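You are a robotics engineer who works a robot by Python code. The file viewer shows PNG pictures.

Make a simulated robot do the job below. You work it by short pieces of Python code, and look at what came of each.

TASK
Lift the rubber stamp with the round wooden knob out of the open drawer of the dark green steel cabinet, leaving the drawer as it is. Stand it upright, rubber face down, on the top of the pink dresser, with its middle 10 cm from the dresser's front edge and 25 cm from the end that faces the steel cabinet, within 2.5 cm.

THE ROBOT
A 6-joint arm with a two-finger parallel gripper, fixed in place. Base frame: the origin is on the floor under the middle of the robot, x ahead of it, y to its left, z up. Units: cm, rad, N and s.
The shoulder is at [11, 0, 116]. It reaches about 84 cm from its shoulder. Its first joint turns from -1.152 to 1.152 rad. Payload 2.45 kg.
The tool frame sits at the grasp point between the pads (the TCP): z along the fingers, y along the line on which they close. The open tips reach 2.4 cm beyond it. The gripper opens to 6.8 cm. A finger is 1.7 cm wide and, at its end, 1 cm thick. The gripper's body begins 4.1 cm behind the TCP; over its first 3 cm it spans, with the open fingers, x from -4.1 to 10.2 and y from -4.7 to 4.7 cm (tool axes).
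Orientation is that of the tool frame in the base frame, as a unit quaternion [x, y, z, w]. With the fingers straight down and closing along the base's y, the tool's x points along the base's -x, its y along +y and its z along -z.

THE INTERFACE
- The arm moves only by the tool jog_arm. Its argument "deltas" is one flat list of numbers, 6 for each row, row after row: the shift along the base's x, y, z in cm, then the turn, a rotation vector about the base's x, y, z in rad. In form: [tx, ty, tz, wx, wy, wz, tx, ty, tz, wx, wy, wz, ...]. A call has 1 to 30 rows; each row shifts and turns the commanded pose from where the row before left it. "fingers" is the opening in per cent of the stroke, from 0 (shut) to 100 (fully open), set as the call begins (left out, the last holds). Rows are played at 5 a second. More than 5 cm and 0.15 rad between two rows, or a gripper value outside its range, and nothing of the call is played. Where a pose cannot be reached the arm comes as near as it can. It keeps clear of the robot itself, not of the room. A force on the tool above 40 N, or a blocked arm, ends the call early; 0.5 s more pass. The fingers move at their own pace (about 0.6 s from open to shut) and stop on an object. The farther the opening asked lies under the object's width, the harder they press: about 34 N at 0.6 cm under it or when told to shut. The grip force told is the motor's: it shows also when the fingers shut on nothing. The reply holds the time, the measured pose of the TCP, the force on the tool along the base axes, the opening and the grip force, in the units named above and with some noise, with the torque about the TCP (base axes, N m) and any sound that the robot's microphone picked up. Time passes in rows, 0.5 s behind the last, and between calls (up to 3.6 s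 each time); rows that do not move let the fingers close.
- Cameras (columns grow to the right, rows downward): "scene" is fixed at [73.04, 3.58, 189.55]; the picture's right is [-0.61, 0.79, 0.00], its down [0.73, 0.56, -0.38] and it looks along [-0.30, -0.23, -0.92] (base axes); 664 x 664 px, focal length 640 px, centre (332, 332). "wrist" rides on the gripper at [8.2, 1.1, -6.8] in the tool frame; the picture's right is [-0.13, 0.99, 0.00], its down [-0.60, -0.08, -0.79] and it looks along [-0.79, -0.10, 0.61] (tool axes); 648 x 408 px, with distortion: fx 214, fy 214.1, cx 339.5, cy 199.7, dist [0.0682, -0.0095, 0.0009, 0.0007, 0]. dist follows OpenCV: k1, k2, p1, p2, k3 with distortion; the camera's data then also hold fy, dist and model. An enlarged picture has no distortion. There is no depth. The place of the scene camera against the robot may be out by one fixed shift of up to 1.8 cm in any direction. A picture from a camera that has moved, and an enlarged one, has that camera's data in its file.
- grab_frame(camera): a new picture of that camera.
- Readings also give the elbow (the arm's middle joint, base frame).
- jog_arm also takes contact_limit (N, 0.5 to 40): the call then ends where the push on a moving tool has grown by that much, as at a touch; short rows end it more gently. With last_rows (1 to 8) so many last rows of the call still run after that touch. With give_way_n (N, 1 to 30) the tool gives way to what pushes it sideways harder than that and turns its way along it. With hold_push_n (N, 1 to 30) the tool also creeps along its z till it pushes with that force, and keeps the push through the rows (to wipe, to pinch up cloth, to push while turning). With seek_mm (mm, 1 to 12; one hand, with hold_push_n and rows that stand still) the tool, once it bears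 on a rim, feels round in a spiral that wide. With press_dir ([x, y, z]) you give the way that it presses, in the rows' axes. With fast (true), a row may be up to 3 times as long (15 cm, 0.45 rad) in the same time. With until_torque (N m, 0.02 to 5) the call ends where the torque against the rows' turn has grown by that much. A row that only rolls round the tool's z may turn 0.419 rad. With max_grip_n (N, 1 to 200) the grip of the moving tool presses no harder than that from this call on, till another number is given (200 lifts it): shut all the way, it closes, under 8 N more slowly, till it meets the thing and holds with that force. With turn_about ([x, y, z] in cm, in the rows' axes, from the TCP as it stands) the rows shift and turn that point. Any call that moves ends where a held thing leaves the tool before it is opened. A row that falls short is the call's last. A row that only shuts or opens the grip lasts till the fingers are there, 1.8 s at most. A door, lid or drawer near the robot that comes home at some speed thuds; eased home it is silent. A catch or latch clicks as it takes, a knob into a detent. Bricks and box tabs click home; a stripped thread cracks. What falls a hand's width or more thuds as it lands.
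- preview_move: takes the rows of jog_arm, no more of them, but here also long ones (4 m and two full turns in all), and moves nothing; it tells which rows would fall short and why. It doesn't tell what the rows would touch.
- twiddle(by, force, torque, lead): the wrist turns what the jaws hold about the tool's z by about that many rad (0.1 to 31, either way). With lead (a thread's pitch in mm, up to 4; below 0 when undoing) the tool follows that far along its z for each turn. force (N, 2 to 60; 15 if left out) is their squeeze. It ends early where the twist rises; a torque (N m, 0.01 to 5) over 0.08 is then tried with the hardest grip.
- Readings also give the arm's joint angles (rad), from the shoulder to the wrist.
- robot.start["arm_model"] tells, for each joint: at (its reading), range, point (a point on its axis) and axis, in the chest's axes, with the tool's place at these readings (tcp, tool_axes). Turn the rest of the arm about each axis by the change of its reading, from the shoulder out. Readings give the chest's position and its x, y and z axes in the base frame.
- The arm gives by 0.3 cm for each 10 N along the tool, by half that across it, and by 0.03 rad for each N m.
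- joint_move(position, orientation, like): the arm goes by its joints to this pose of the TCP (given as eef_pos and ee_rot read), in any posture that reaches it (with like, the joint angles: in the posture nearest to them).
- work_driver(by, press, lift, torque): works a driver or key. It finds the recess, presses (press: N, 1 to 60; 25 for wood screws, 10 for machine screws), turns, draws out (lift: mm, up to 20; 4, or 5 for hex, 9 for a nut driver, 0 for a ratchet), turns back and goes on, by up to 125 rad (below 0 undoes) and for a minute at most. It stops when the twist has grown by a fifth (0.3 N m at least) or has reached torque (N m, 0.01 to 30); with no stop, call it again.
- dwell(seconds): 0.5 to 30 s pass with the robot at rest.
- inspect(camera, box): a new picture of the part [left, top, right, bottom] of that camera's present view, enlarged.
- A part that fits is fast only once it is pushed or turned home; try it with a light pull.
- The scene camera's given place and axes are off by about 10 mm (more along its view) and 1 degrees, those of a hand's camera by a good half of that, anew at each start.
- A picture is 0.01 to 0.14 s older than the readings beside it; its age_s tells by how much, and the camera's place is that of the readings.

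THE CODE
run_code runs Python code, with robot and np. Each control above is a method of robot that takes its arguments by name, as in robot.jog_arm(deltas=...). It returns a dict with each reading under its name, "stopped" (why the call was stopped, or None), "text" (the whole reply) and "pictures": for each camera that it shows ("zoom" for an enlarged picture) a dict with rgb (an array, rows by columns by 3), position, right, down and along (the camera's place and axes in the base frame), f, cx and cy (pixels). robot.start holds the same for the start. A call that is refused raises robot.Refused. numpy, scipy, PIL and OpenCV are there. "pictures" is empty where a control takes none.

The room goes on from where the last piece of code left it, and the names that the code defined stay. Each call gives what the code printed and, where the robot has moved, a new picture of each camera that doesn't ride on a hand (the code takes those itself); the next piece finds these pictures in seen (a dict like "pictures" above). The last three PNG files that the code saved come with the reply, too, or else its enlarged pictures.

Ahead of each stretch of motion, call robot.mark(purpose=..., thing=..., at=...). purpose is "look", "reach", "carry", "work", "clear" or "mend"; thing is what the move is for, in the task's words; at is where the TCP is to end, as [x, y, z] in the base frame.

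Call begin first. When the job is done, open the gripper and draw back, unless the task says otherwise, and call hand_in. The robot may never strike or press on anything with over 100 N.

Request:
begin()

```text
The code runs in /workdir/runs/start0.
t: 0.0
eef_pos: [24.75, -27.37, 121.16]
ee_rot: [0.0, 1.0, 0.001, 0.0]
wrist_force: [0.0, 0.3, 0.4]
torque: [0.0, -0.02, 0.0]
gripper_width: 6.8
finger_force: 0.1
joint angles: [1.107, -0.171, 0.0, 2.089, 0.0, 1.225, -1.107]
elbow: [9.9, 2.39, 147.88]
chest position: [11.02, 0.1, 116.02]
chest axes: [[1.0, 0.0002, 0.0], [-0.0002, 1.0, 0.0], [0.0, 0.0, 1.0]]
at 0 s; pictures: scene
```

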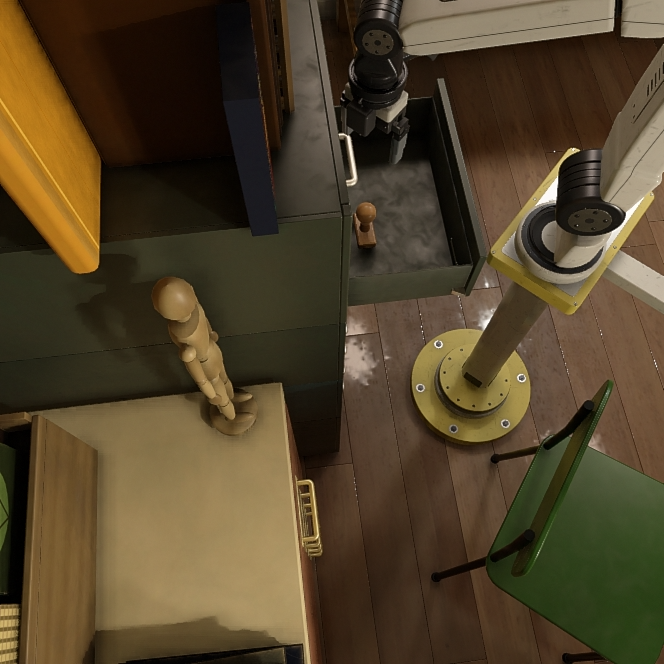

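```python
from PIL import Image
s=robot.start
for k,v in s.items():
    if k!='pictures': print(k,v)
for k,v in s['pictures'].items():
    print(k,{a:b for a,b in v.items() if a!='rgb'})
w=robot.grab_frame(camera='wrist')
print(w['text'])
p=w['pictures']['wrist']; print({a:b for a,b in p.items() if a!='rgb'})
W0=p
Image.fromarray(p['rgb']).resize((1296,816),Image.LANCZOS).save('w0.png')
z=robot.inspect(camera='scene',box=[320,140,480,300])
Z0=z['pictures']['zoom'];print({a:b for a,b in Z0.items() if a!='rgb'})
Image.fromarray(Z0['rgb']).save('z0.png')
S0=s['pictures']['scene']
Image.fromarray(S0['rgb']).resize((1328,1328),Image.LANCZOS).save('s0.png')
```

```text
stopped None
text t: 0.0
eef_pos: [24.75, -27.37, 121.16]
ee_rot: [0.0, 1.0, 0.001, 0.0]
wrist_force: [0.0, 0.3, 0.4]
torque: [0.0, -0.02, 0.0]
gripper_width: 6.8
finger_force: 0.1
joint angles: [1.107, -0.171, 0.0, 2.089, 0.0, 1.225, -1.107]
elbow: [9.9, 2.39, 147.88]
chest position: [11.02, 0.1, 116.02]
chest axes: [[1.0, 0.0002, 0.0], [-0.0002, 1.0, 0.0], [0.0, 0.0, 1.0]]
t 0.0
eef_pos [24.75, -27.37, 121.16]
ee_rot [0.0, 1.0, 0.001, 0.0]
wrist_force [0.0, 0.3, 0.4]
torque [0.0, -0.02, 0.0]
gripper_width 6.8
finger_force 0.1
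joint angles [1.107, -0.171, 0.0, 2.089, 0.0, 1.225, -1.107]
elbow [9.9, 2.39, 147.88]
chest position [11.02, 0.1, 116.02]
chest axes [[1.0, 0.0002, 0.0], [-0.0002, 1.0, 0.0], [0.0, 0.0, 1.0]]
arm_model {'at': [1.10706, -0.17174, 0.0, 2.08968, 0.00017, 1.22557, -1.10741], 'range': [[-1.11701, 1.11701], [-0.31416, 2.70526], [0.0, 0.0], [0.03491, 2.56563], [-2.86234, 2.86234], [-2.00713, 2.00713], [-3.00197, 3.00197]], 'point': [[0.0, 0.0, -11.8], [0.0, 0.0, 0.0], [-0.73, 1.45, 9.36], [-1.16, 2.32, 31.7], [3.9, -7.79, 30.66], [13.71, -27.42, 22.73], [13.71, -27.41, 16.13]], 'axis': [[0.0, 0.0, -1.0], [0.8944, 0.4473, 0.0], [0.0, 0.0, 0.0], [0.8944, 0.4473, 0.0], [0.4207, -0.8411, -0.3401], [0.8944, 0.4473, 0.0002], [-0.0006, 0.0017, -1.0]], 'slides': [False, False, False, False, False, False, False], 'tcp': [13.7, -27.39, 5.03], 'tool_axes': [[-1.0, -0.0003, 0.0006], [-0.0003, 1.0, 0.0017], [-0.0006, 0.0017, -1.0]]}
scene {'position': array([ 73.04,   3.58, 189.55]), 'right': array([-0.6107,  0.7918,  0.    ]), 'down': array([ 0.732 ,  0.5645, -0.3815]), 'along': array([-0.3021, -0.233 , -0.9244]), 'f': 639.9, 'cx': 332.0, 'cy': 332.0, 'age_s': 0.094}
wrist {'position': array([ 16.38, -26.27, 127.84]), 'right': array([0.1293, 0.9916, 0.0026]), 'down': array([ 0.6038, -0.0808,  0.7931]), 'along': array([ 0.7866, -0.1009, -0.6092]), 'f': 214.0, 'cx': 339.5, 'cy': 199.7, 'fy': 214.1, 'dist': array([ 0.0682, -0.0095,  0.0009,  0.0007,  0.    ]), 'model': 'radial', 'age_s': 0.023}
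taken
{'position': array([ 16.38, -26.27, 127.84]), 'right': array([0.1293, 0.9916, 0.0026]), 'down': array([ 0.6038, -0.0808,  0.7931]), 'along': array([ 0.7866, -0.1009, -0.6092]), 'f': 214.0, 'cx': 339.5, 'cy': 199.7, 'fy': 214.1, 'dist': array([ 0.0682, -0.0095,  0.0009,  0.0007,  0.    ]), 'model': 'radial', 'age_s': 0.023}
{'position': array([ 73.04,   3.58, 189.55]), 'right': array([-0.6107,  0.7918,  0.    ]), 'down': array([ 0.732 ,  0.5645, -0.3815]), 'along': array([-0.3021, -0.233 , -0.9244]), 'f': 2655.6, 'cx': 49.8, 'cy': 796.8, 'age_s': 0.094}
at 0 s; pictures: w0.png, z0.png, s0.png
```

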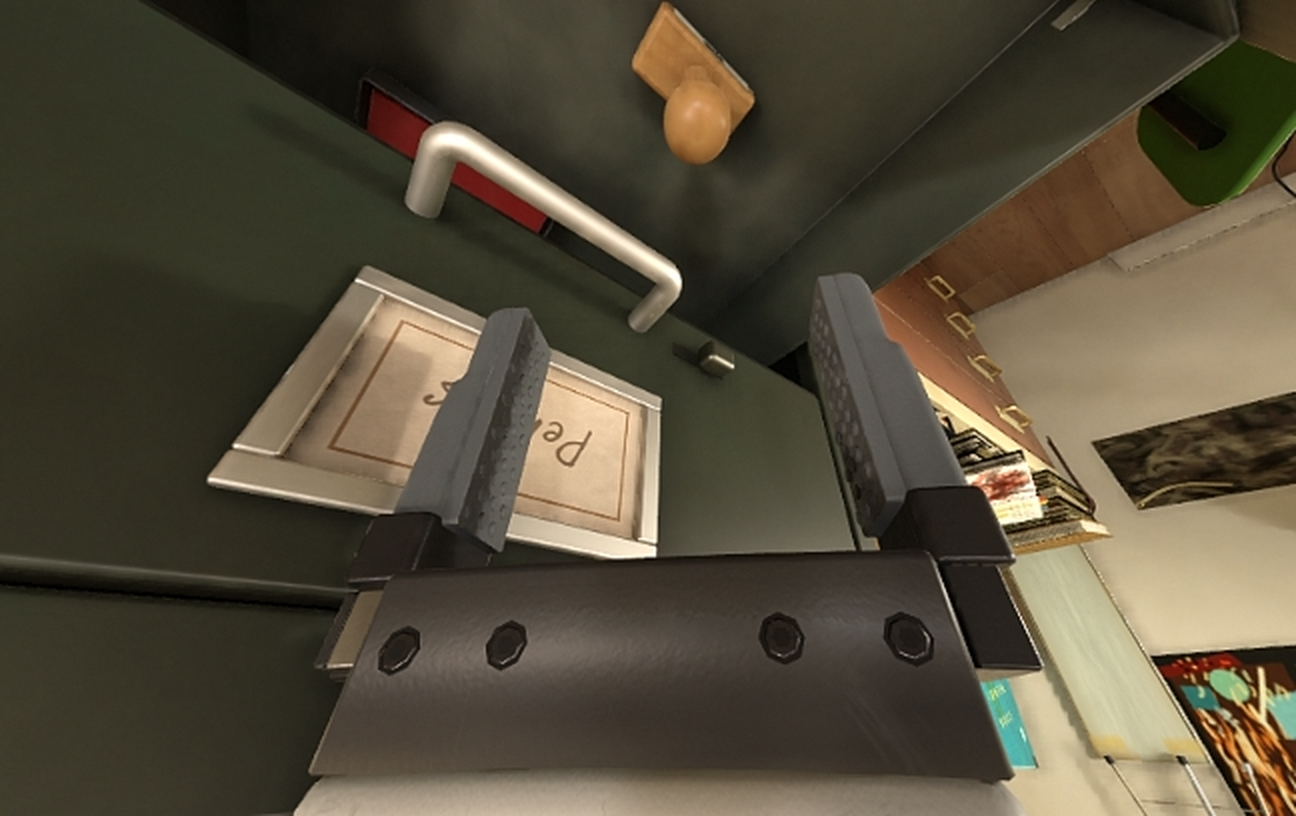

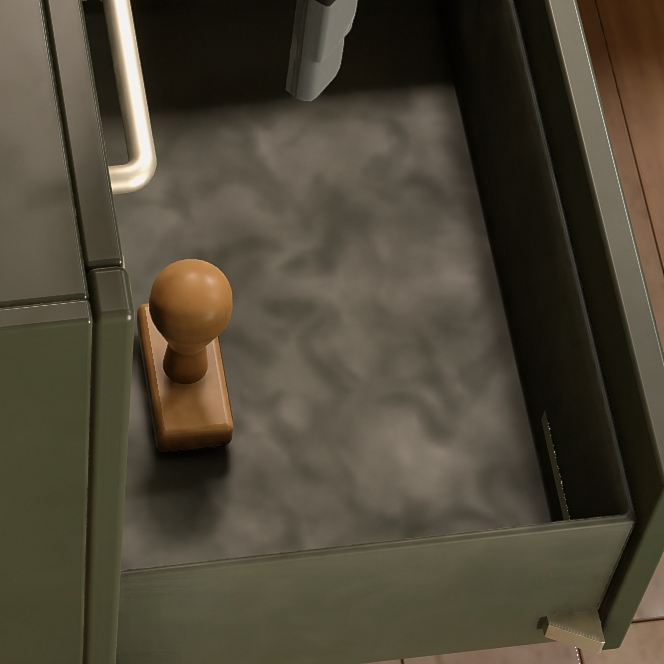

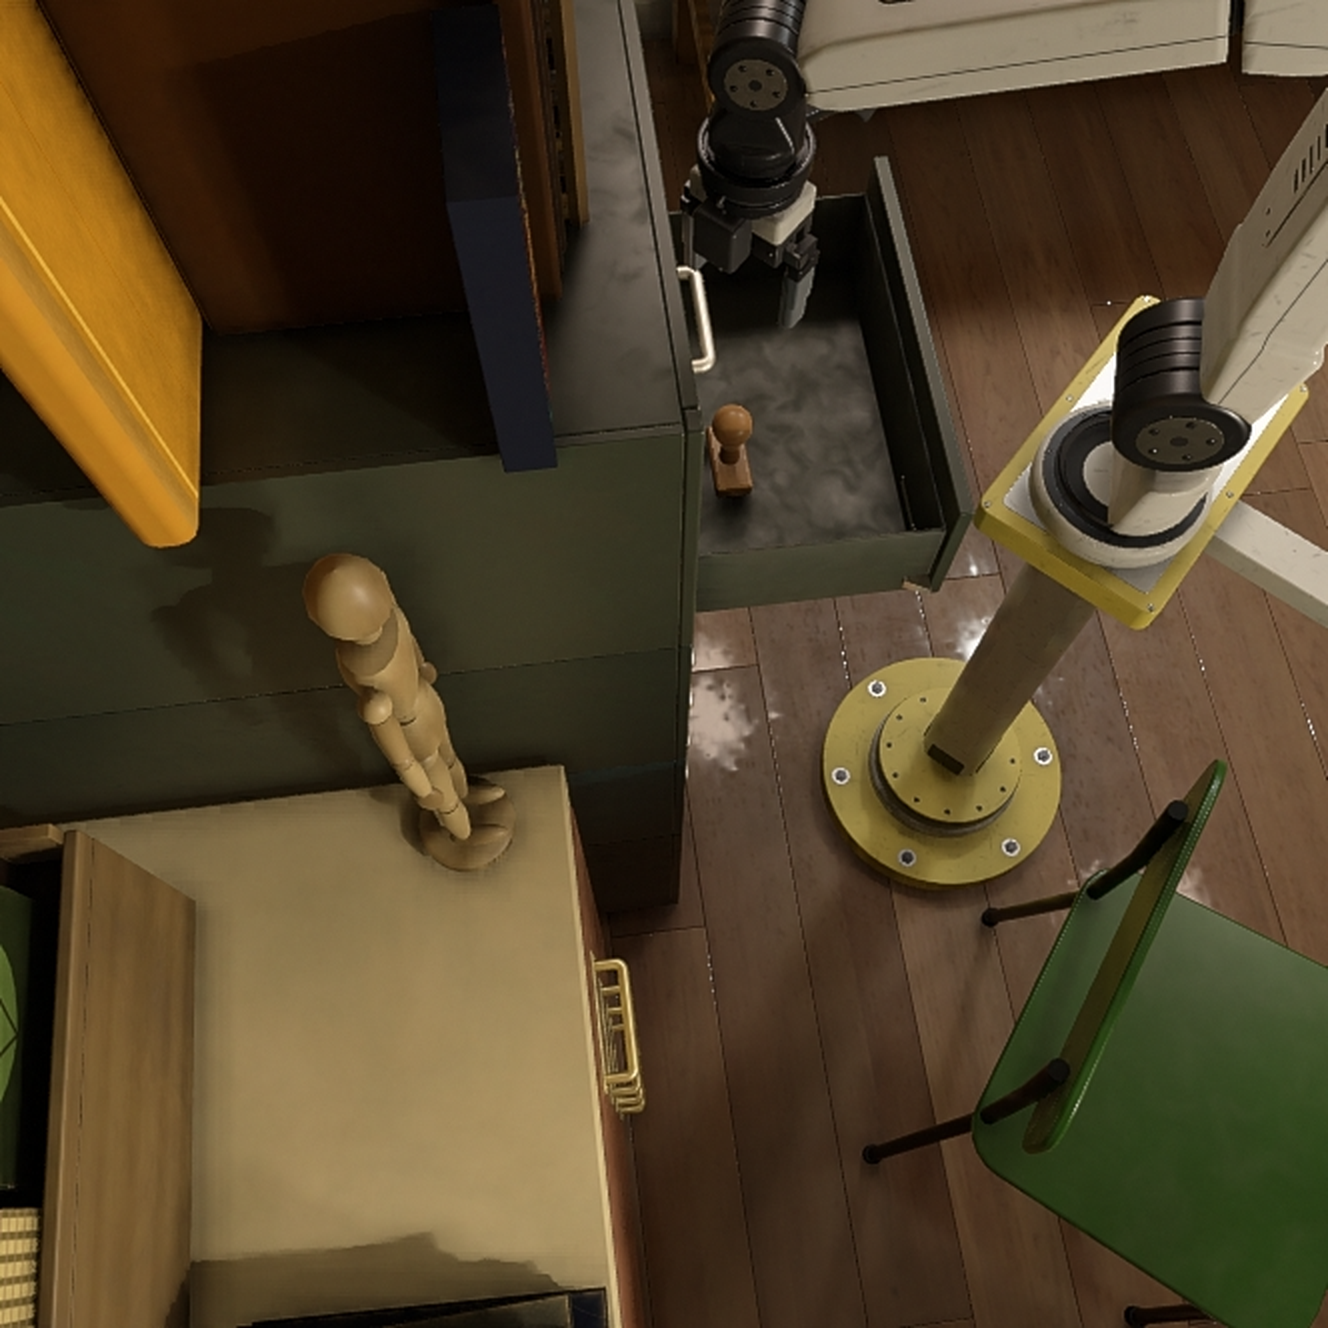

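```python
import cv2
np.set_printoptions(precision=2,suppress=True)
def ray(c,u,v):
    if 'dist' in c and c.get('dist') is not None:
        K=np.array([[c['f'],0,c['cx']],[0,c.get('fy',c['f']),c['cy']],[0,0,1]])
        x,y=cv2.undistortPointsIter(np.array([[[u,v]]],float),K,np.array(c['dist']),None,None,(3,100,1e-9))[0,0]
    else:
        x=(u-c['cx'])/c['f']; y=(v-c['cy'])/c.get('fy',c['f'])
    d=c['along']+x*c['right']+y*c['down']
    return np.array(c['position'],float), d/np.linalg.norm(d)
def proj(c,P):
    d=np.array(P,float)-c['position']
    X=np.array([d@c['right'],d@c['down'],d@c['along']])
    if 'dist' in c and c.get('dist') is not None:
        K=np.array([[c['f'],0,c['cx']],[0,c.get('fy',c['f']),c['cy']],[0,0,1]])
        return cv2.projectPoints(X[None],np.zeros(3),np.zeros(3),K,np.array(c['dist']))[0][0,0]
    return np.array([c['cx']+c['f']*X[0]/X[2],c['cy']+c.get('fy',c['f'])*X[1]/X[2]])
def tri(*rs):
    A=np.zeros((3,3));b=np.zeros(3)
    for o,d in rs:
        M=np.eye(3)-np.outer(d,d);A+=M;b+=M@o
    P=np.linalg.solve(A,b)
    return P,[round(float(np.linalg.norm(np.cross(P-o,d))),2) for o,d in rs]
def atz(r,z):
    o,d=r; return o+d*(z-o[2])/d[2]
print('knob',tri(ray(Z0,191,301),ray(W0,697/2,123/2)))
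print('handle bend',tri(ray(Z0,143,175),ray(W0,672/2,280/2)))
print('finger',proj(S0,[24.75,-27.37+3.9,121.16-2.4]),proj(Z0,[24.75,-27.37+3.9,121.16-2.4]))
a=robot.inspect(camera='wrist',box=[280,0,420,110])['pictures']['zoom'];WZ0=a
print({k:v for k,v in a.items() if k!='rgb'},a['rgb'].shape)
Image.fromarray(a['rgb']).save('a.png')
b=robot.inspect(camera='scene',box=[300,40,440,180])['pictures']['zoom'];Z1=b
Image.fromarray(b['rgb']).save('b.png')
c=robot.inspect(camera='wrist',box=[410,110,580,290])['pictures']['zoom'];WZ1=c
Image.fromarray(c['rgb']).save('c.png')
```

```text
knob (array([ 25.44, -26.42, 103.34]), [0.06, 0.06])
handle bend (array([ 27.52, -27.74, 112.72]), [0.26, 0.26])
finger [391.84 156.98] [298.12  70.48]
{'position': array([ 16.38, -26.27, 127.84]), 'right': array([0.13, 0.99, 0.  ]), 'down': array([ 0.6 , -0.08,  0.79]), 'along': array([ 0.79, -0.1 , -0.61]), 'f': 854.5, 'cx': 283.4, 'cy': 761.9, 'age_s': 0.023} (411, 648, 3)
at 0 s; pictures: a.png, b.png, c.png
```

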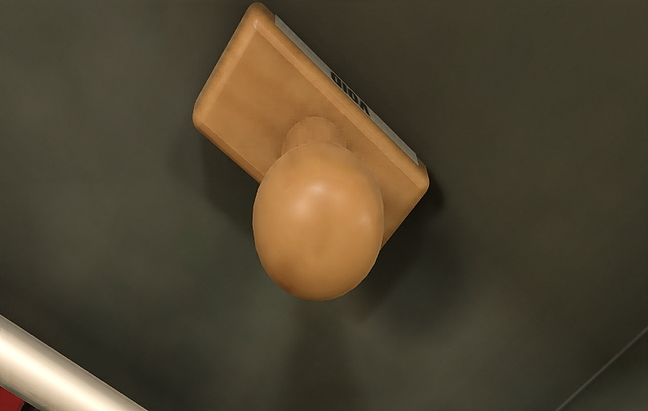

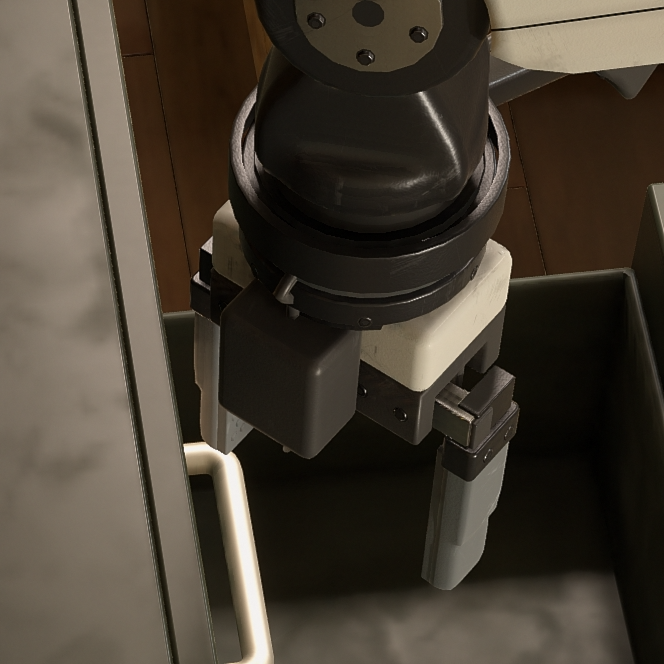

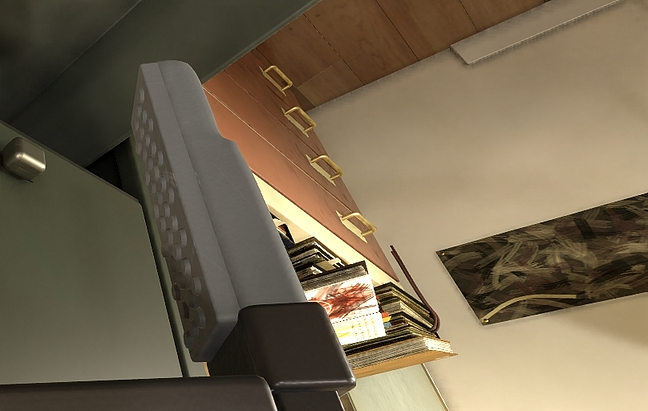

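```python
def insp(cam,box,name=None,scale=1):
    p=robot.inspect(camera=cam,box=box)['pictures']['zoom']
    if name:
        im=Image.fromarray(p['rgb'])
        if scale!=1: im=im.resize((im.width*scale,im.height*scale),Image.LANCZOS)
        im.save(name)
    return p
WZ2=insp('wrist',[160,0,420,200],'a.png',2)
Z2=insp('scene',[320,110,400,190],'b.png')
WZ3=insp('wrist',[360,0,648,200],'c.png',2)
for p in (WZ2,Z2,WZ3): print({k:v for k,v in p.items() if k!='rgb'},p['rgb'].shape)
```

```text
{'position': array([ 16.38, -26.27, 127.84]), 'right': array([0.13, 0.99, 0.  ]), 'down': array([ 0.6 , -0.08,  0.79]), 'along': array([ 0.79, -0.1 , -0.61]), 'f': 460.7, 'cx': 424.1, 'cy': 409.9, 'age_s': 0.023} (411, 648, 3)
{'position': array([ 73.04,   3.58, 189.55]), 'right': array([-0.61,  0.79,  0.  ]), 'down': array([ 0.73,  0.56, -0.38]), 'along': array([-0.3 , -0.23, -0.92]), 'f': 5311.1, 'cx': 99.6, 'cy': 1842.6, 'age_s': 0.094} (664, 664, 3)
{'position': array([ 16.38, -26.27, 127.84]), 'right': array([0.13, 0.99, 0.  ]), 'down': array([ 0.6 , -0.08,  0.79]), 'along': array([ 0.79, -0.1 , -0.61]), 'f': 459.9, 'cx': -0.3, 'cy': 409.9, 'age_s': 0.023} (411, 648, 3)
at 0 s; pictures: a.png, b.png, c.png
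```

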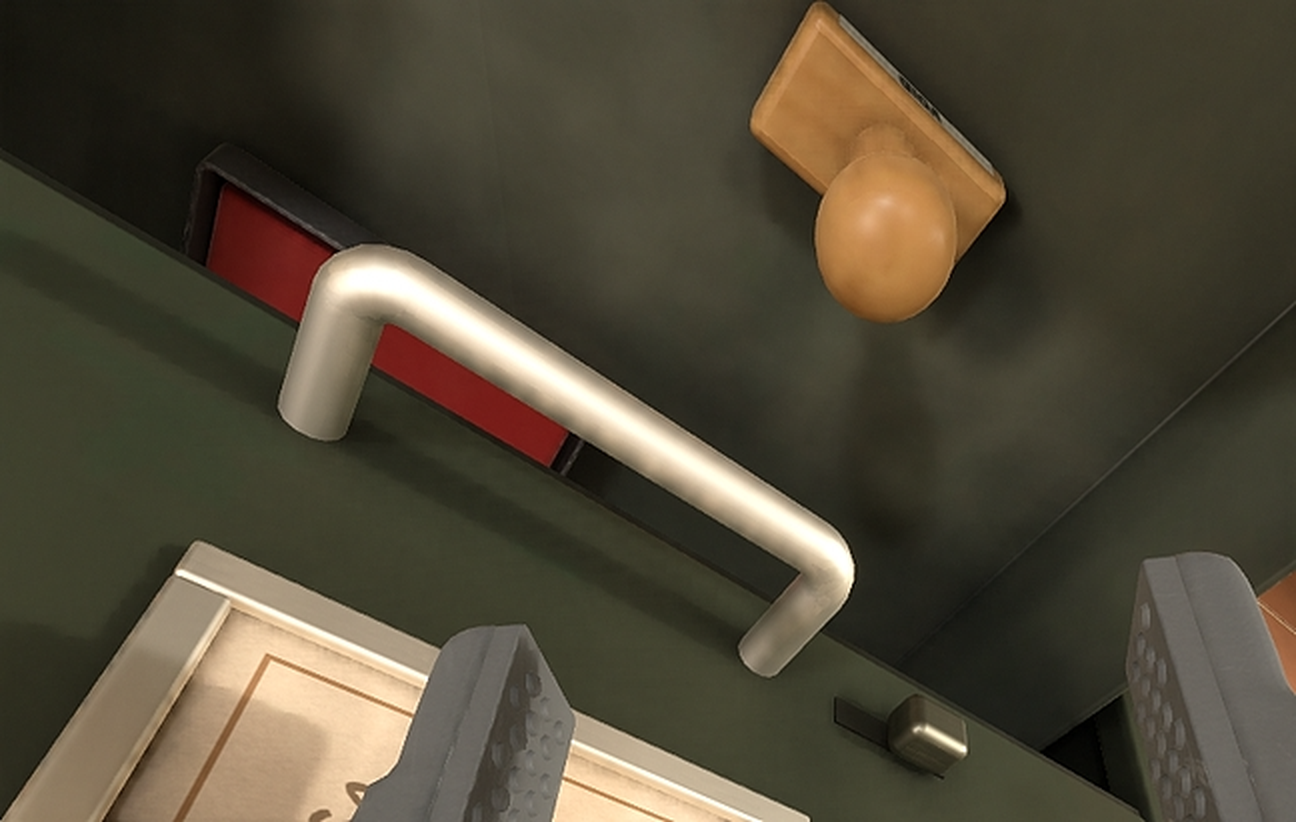

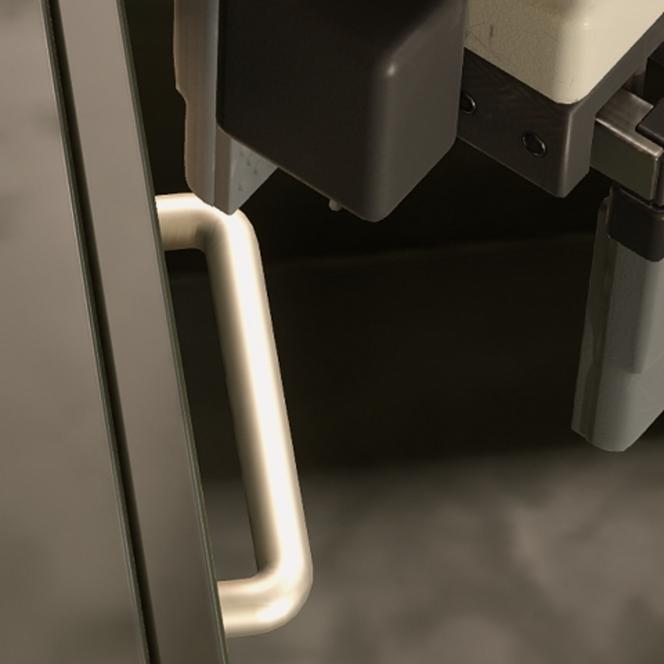

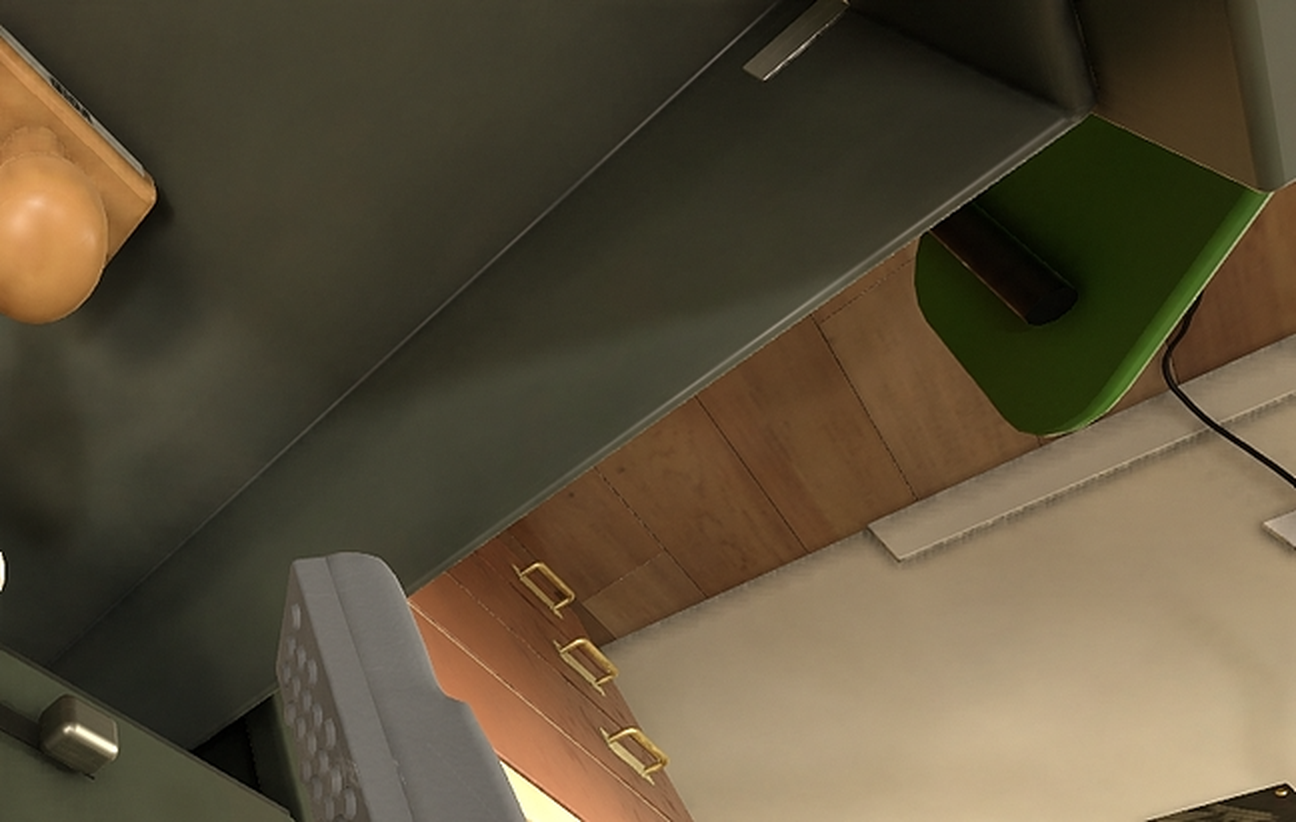

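```python
Z3=insp('scene',[140,260,360,480],'a.png',2)
Z4=insp('scene',[140,444,360,664],'b.png',2)
Z5=insp('scene',[0,330,334,664],'c.png',2)
for p in (Z3,Z4,Z5): print({k:v for k,v in p.items() if k!='rgb'},p['rgb'].shape)
```

```text
{'position': array([ 73.04,   3.58, 189.55]), 'right': array([-0.61,  0.79,  0.  ]), 'down': array([ 0.73,  0.56, -0.38]), 'along': array([-0.3 , -0.23, -0.92]), 'f': 1931.3, 'cx': 579.5, 'cy': 217.3, 'age_s': 0.094} (664, 664, 3)
{'position': array([ 73.04,   3.58, 189.55]), 'right': array([-0.61,  0.79,  0.  ]), 'down': array([ 0.73,  0.56, -0.38]), 'along': array([-0.3 , -0.23, -0.92]), 'f': 1931.3, 'cx': 579.5, 'cy': -338.0, 'age_s': 0.094} (664, 664, 3)
{'position': array([ 73.04,   3.58, 189.55]), 'right': array([-0.61,  0.79,  0.  ]), 'down': array([ 0.73,  0.56, -0.38]), 'along': array([-0.3 , -0.23, -0.92]), 'f': 1272.1, 'cx': 660.0, 'cy': 4.0, 'age_s': 0.094} (664, 664, 3)
at 0 s; pictures: a.png, b.png, c.png
```

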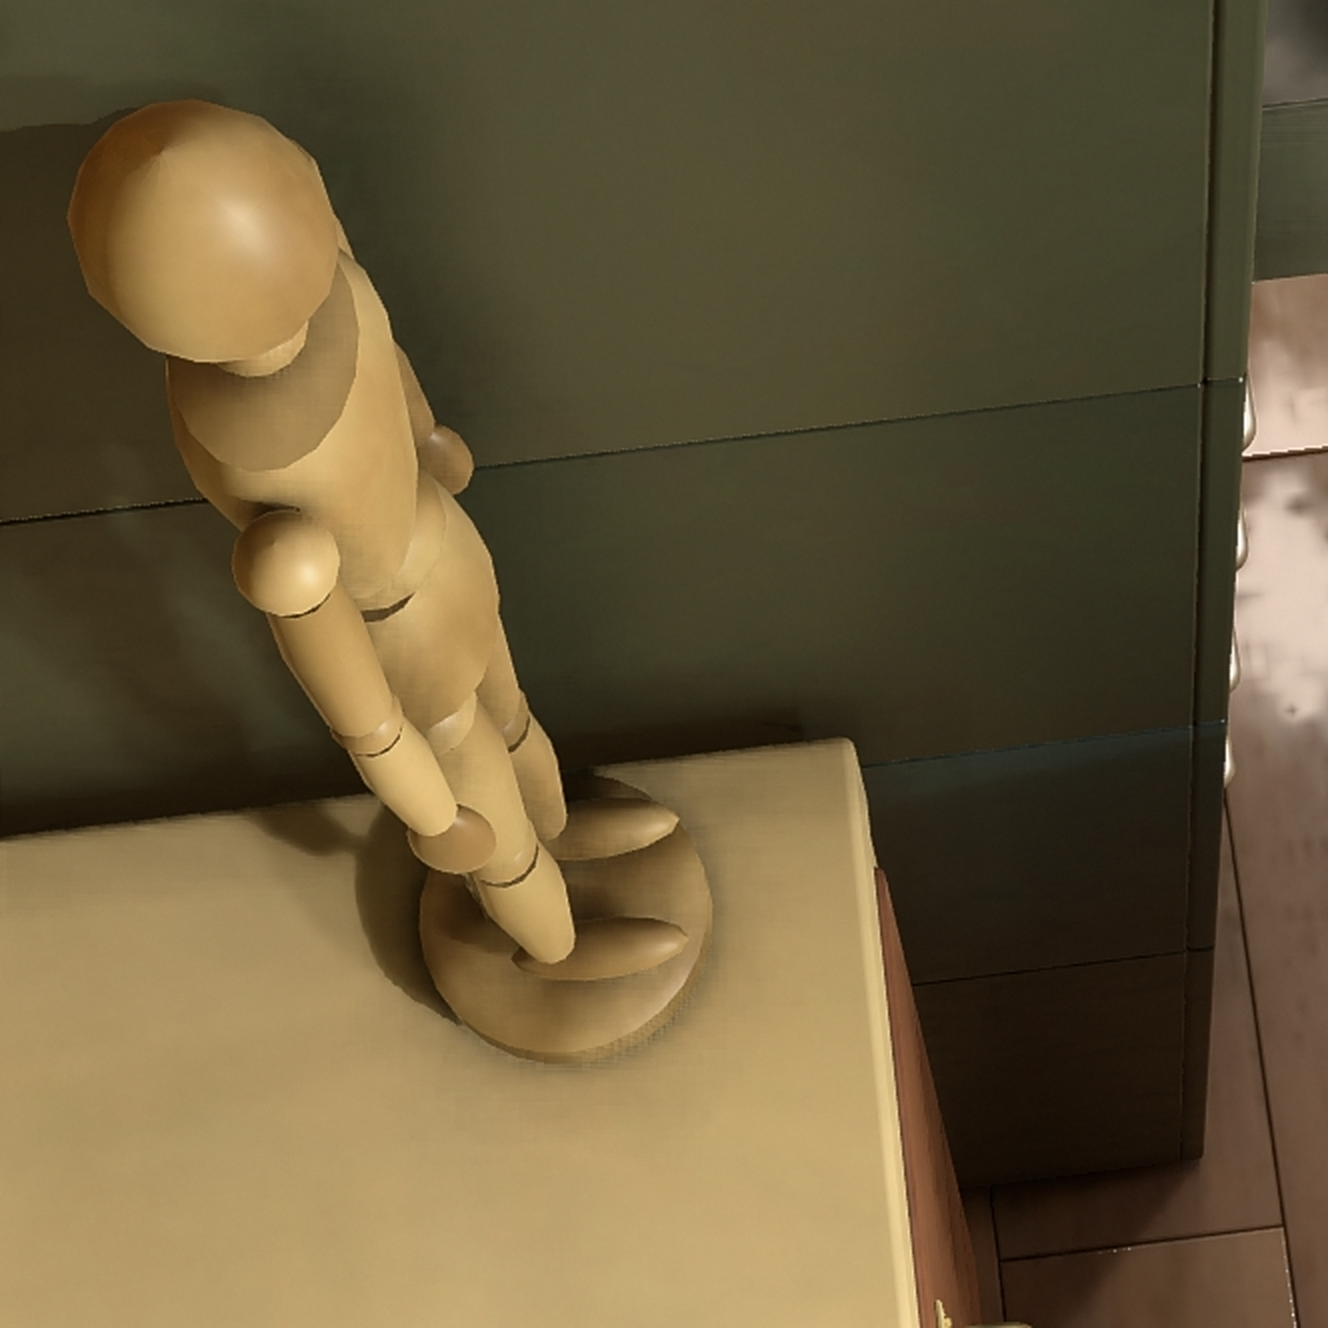

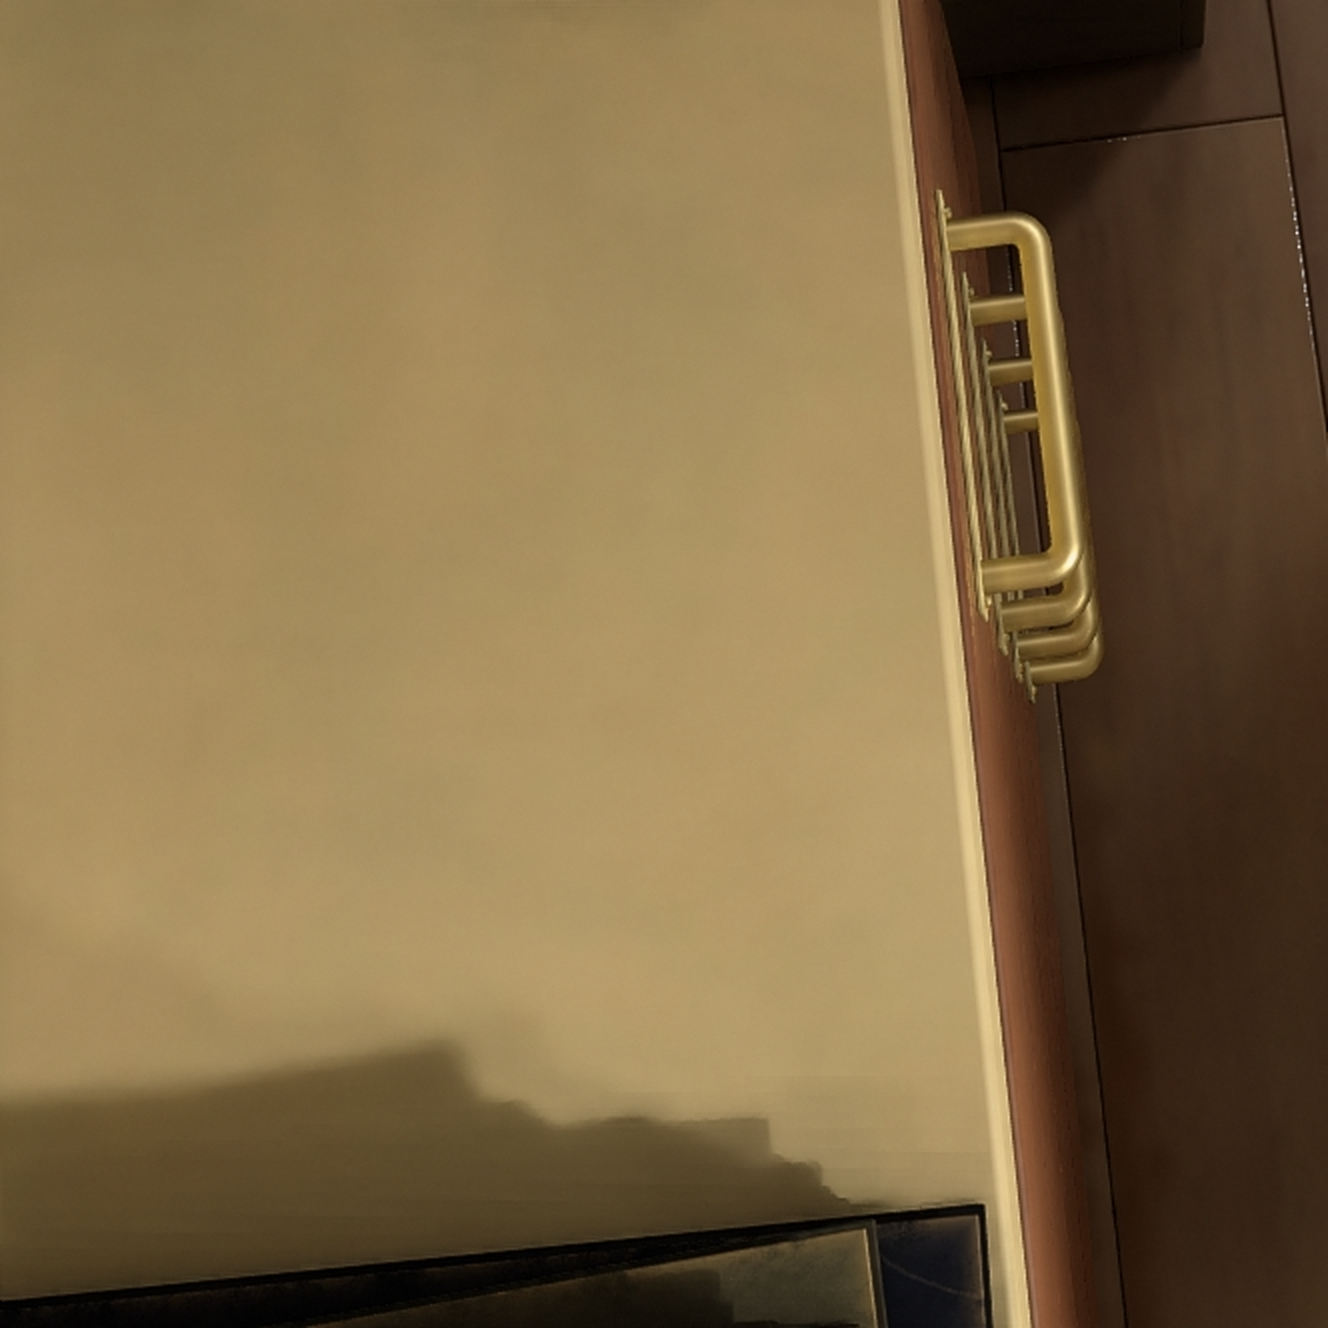

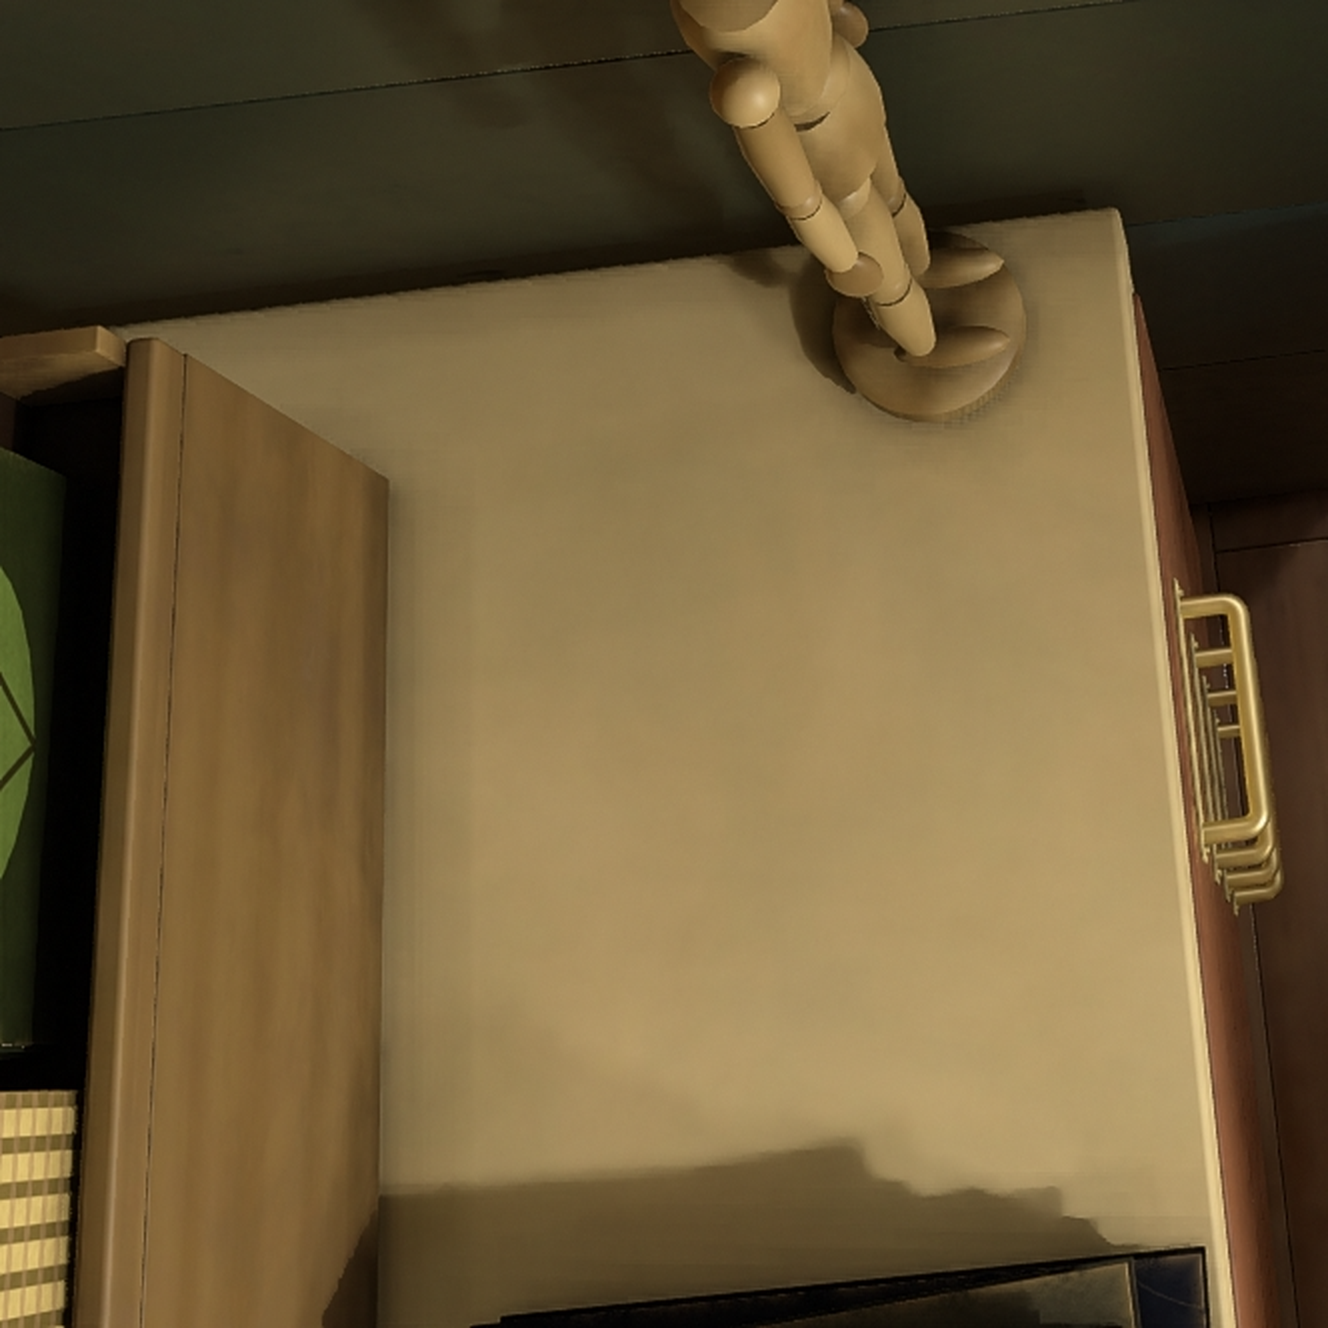

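```python
def r2(c,u,v): return ray(c,u/2,v/2)
hb1=tri(r2(WZ2,365,283),ray(Z2,222,228)); hb2=tri(r2(WZ2,828,562),ray(Z2,278,595))
print('handle bends',hb1,hb2)
kn=tri(ray(Z0,191,301),ray(WZ0,318,221));print('knob',kn)
print('drawer corner top inner',tri(r2(WZ3,1080,112),ray(Z0,630,518)))
print('drawer front top corner',tri(r2(WZ3,1262,188),r2(S0,966,513)))
print('stamp corner front right top',tri(ray(WZ0,426,183),ray(Z0,230,430)))
print('stamp corner back left top',tri(ray(WZ0,196,122),ray(Z0,140,306)))
# directions of horizontal lines
def hd(c,p,q,z):
    a=atz(ray(c,*p),z);b=atz(ray(c,*q),z);d=b-a;return a,b,np.degrees(np.arctan2(d[1],d[0]))
print('cab front top edge',hd(S0,(318,0),(349.5,205),132))
print('cab front top edge',hd(Z2,(118,0),(228,664),132))
print('handle',hd(WZ2,(200,143),(400,266),112.7))
print('upper drawer bottom edge',hd(WZ2,(0,80),(570,408),107))
print('drawer side',hd(WZ3,(210,295),(535,62),105))
print('drawer side',hd(Z0,(122,573),(630,518),105))
print('dresser front',hd(Z5,(1122/2,220/2),(1230/2,1328/2),85))
print('dresser end',hd(Z5,(130/2,326/2),(1110/2,208/2),85))
print('cab floor corner',atz(r2(Z3,1202,1158),0), 'cab floor',atz(r2(Z3,965,1190),0))
print('base center',proj(S0,[0,0,0])*2)
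```

```text
handle bends (array([ 21.55, -33.82, 112.57]), [0.55, 0.55]) (array([ 27.51, -27.88, 112.68]), [0.23, 0.23])
knob (array([ 25.41, -26.43, 103.29]), [0.06, 0.06])
drawer corner top inner (array([ 24.78,  -7.31, 106.92]), [0.43, 0.43])
drawer front top corner (array([ 24.86,  -6.46, 110.33]), [0.22, 0.22])
stamp corner front right top (array([ 26.6 , -23.25,  98.53]), [0.03, 0.03])
stamp corner back left top (array([ 24.19, -29.64,  98.46]), [0.1, 0.1])
cab front top edge (array([ 20.08, -39.45, 132.  ]), array([ 41.57, -18.35, 132.  ]), np.float64(44.47970598722766))
cab front top edge (array([ 32.48, -27.38, 132.  ]), array([ 40.19, -19.66, 132.  ]), np.float64(45.039084280855086))
handle (array([ 21.67, -33.86, 112.7 ]), array([ 26.82, -28.52, 112.7 ]), np.float64(46.007505742754056))
upper drawer bottom edge (array([ 20.54, -43.16, 107.  ]), array([ 44.49, -19.  , 107.  ]), np.float64(45.24507381996128))
drawer side (array([ 36.07, -15.71, 105.  ]), array([ 25.48,  -5.17, 105.  ]), np.float64(135.13036178355281))
drawer side (array([ 36.99, -20.97, 105.  ]), array([ 24.05,  -7.82, 105.  ]), np.float64(134.5528948993327))
dresser front (array([ 51.87, -23.49,  85.  ]), array([82.29,  6.55, 85.  ]), np.float64(44.64445932425348))
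dresser end (array([ 81.11, -53.72,  85.  ]), array([ 51.77, -24.24,  85.  ]), np.float64(134.86190982300835))
cab floor corner [ 40.34 -18.97   0.  ] cab floor [ 48.7  -27.23   0.  ]
base center [933.83 772.7 ]
at 0 s; pictures: none, as the robot has not moved
```

```python
HS=np.zeros((2656,2656,3),np.uint8)
for i in range(4):
    for j in range(4):
        p=insp('scene',[166*j,166*i,166*j+166,166*i+166])
        HS[664*i:664*i+664,664*j:664*j+664]=p['rgb']
        if i==j==0: print(p['f'],p['cx'],p['cy'])
SH=dict(S0);SH.update(rgb=HS,f=S0['f']*4,cx=1328.,cy=1328.)
from PIL import ImageDraw
def crop(img,box,name,sc=2,grid=50,pts=(),gam=1.0):
    a=img[box[1]:box[3],box[0]:box[2]]
    if gam!=1: a=(255*(a/255.)**gam).astype(np.uint8)
    im=Image.fromarray(a).resize((int(a.shape[1]*sc),int(a.shape[0]*sc)),Image.BICUBIC)
    d=ImageDraw.Draw(im)
    for x in range((box[0]//grid+1)*grid,box[2],grid):
        d.line([((x-box[0])*sc,0),((x-box[0])*sc,8)],fill='cyan');d.text(((x-box[0])*sc+2,8),str(x),fill='cyan')
    for y in range((box[1]//grid+1)*grid,box[3],grid):
        d.line([(0,(y-box[1])*sc),(8,(y-box[1])*sc)],fill='cyan');d.text((10,(y-box[1])*sc-5),str(y),fill='cyan')
    for q in pts:
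        x=(q[0]-box[0])*sc;y=(q[1]-box[1])*sc
        d.line([(x-5,y),(x+5,y)],fill='red');d.line([(x,y-5),(x,y+5)],fill='red')
    im.save(name)
T0=np.array([24.75,-27.37,121.16])
tips=[T0+[sx*.85,sy*yy,-2.4] for sx in(1,-1) for sy in (1,-1) for yy in (3.4,4.4)]
crop(HS,[1320,100,1720,700],'a.png',2,pts=[proj(SH,t) for t in tips]+[proj(SH,[24.73,-27.32,138.75])],gam=.7)
crop(HS,[1600,1280,2180,1820],'b.png',2,pts=[proj(SH,[0,0,0]),proj(SH,[0,0,2]),proj(SH,[0,0,40])])
crop(HS,[1920,560,2656,1300],'c.png',1.6,pts=[proj(SH,[11,0.1,116]),proj(SH,[11,0.1,104.2])],gam=.8)
```

```text
2559.6 1328.0 1328.0
at 0 s; pictures: a.png, b.png, c.png
```

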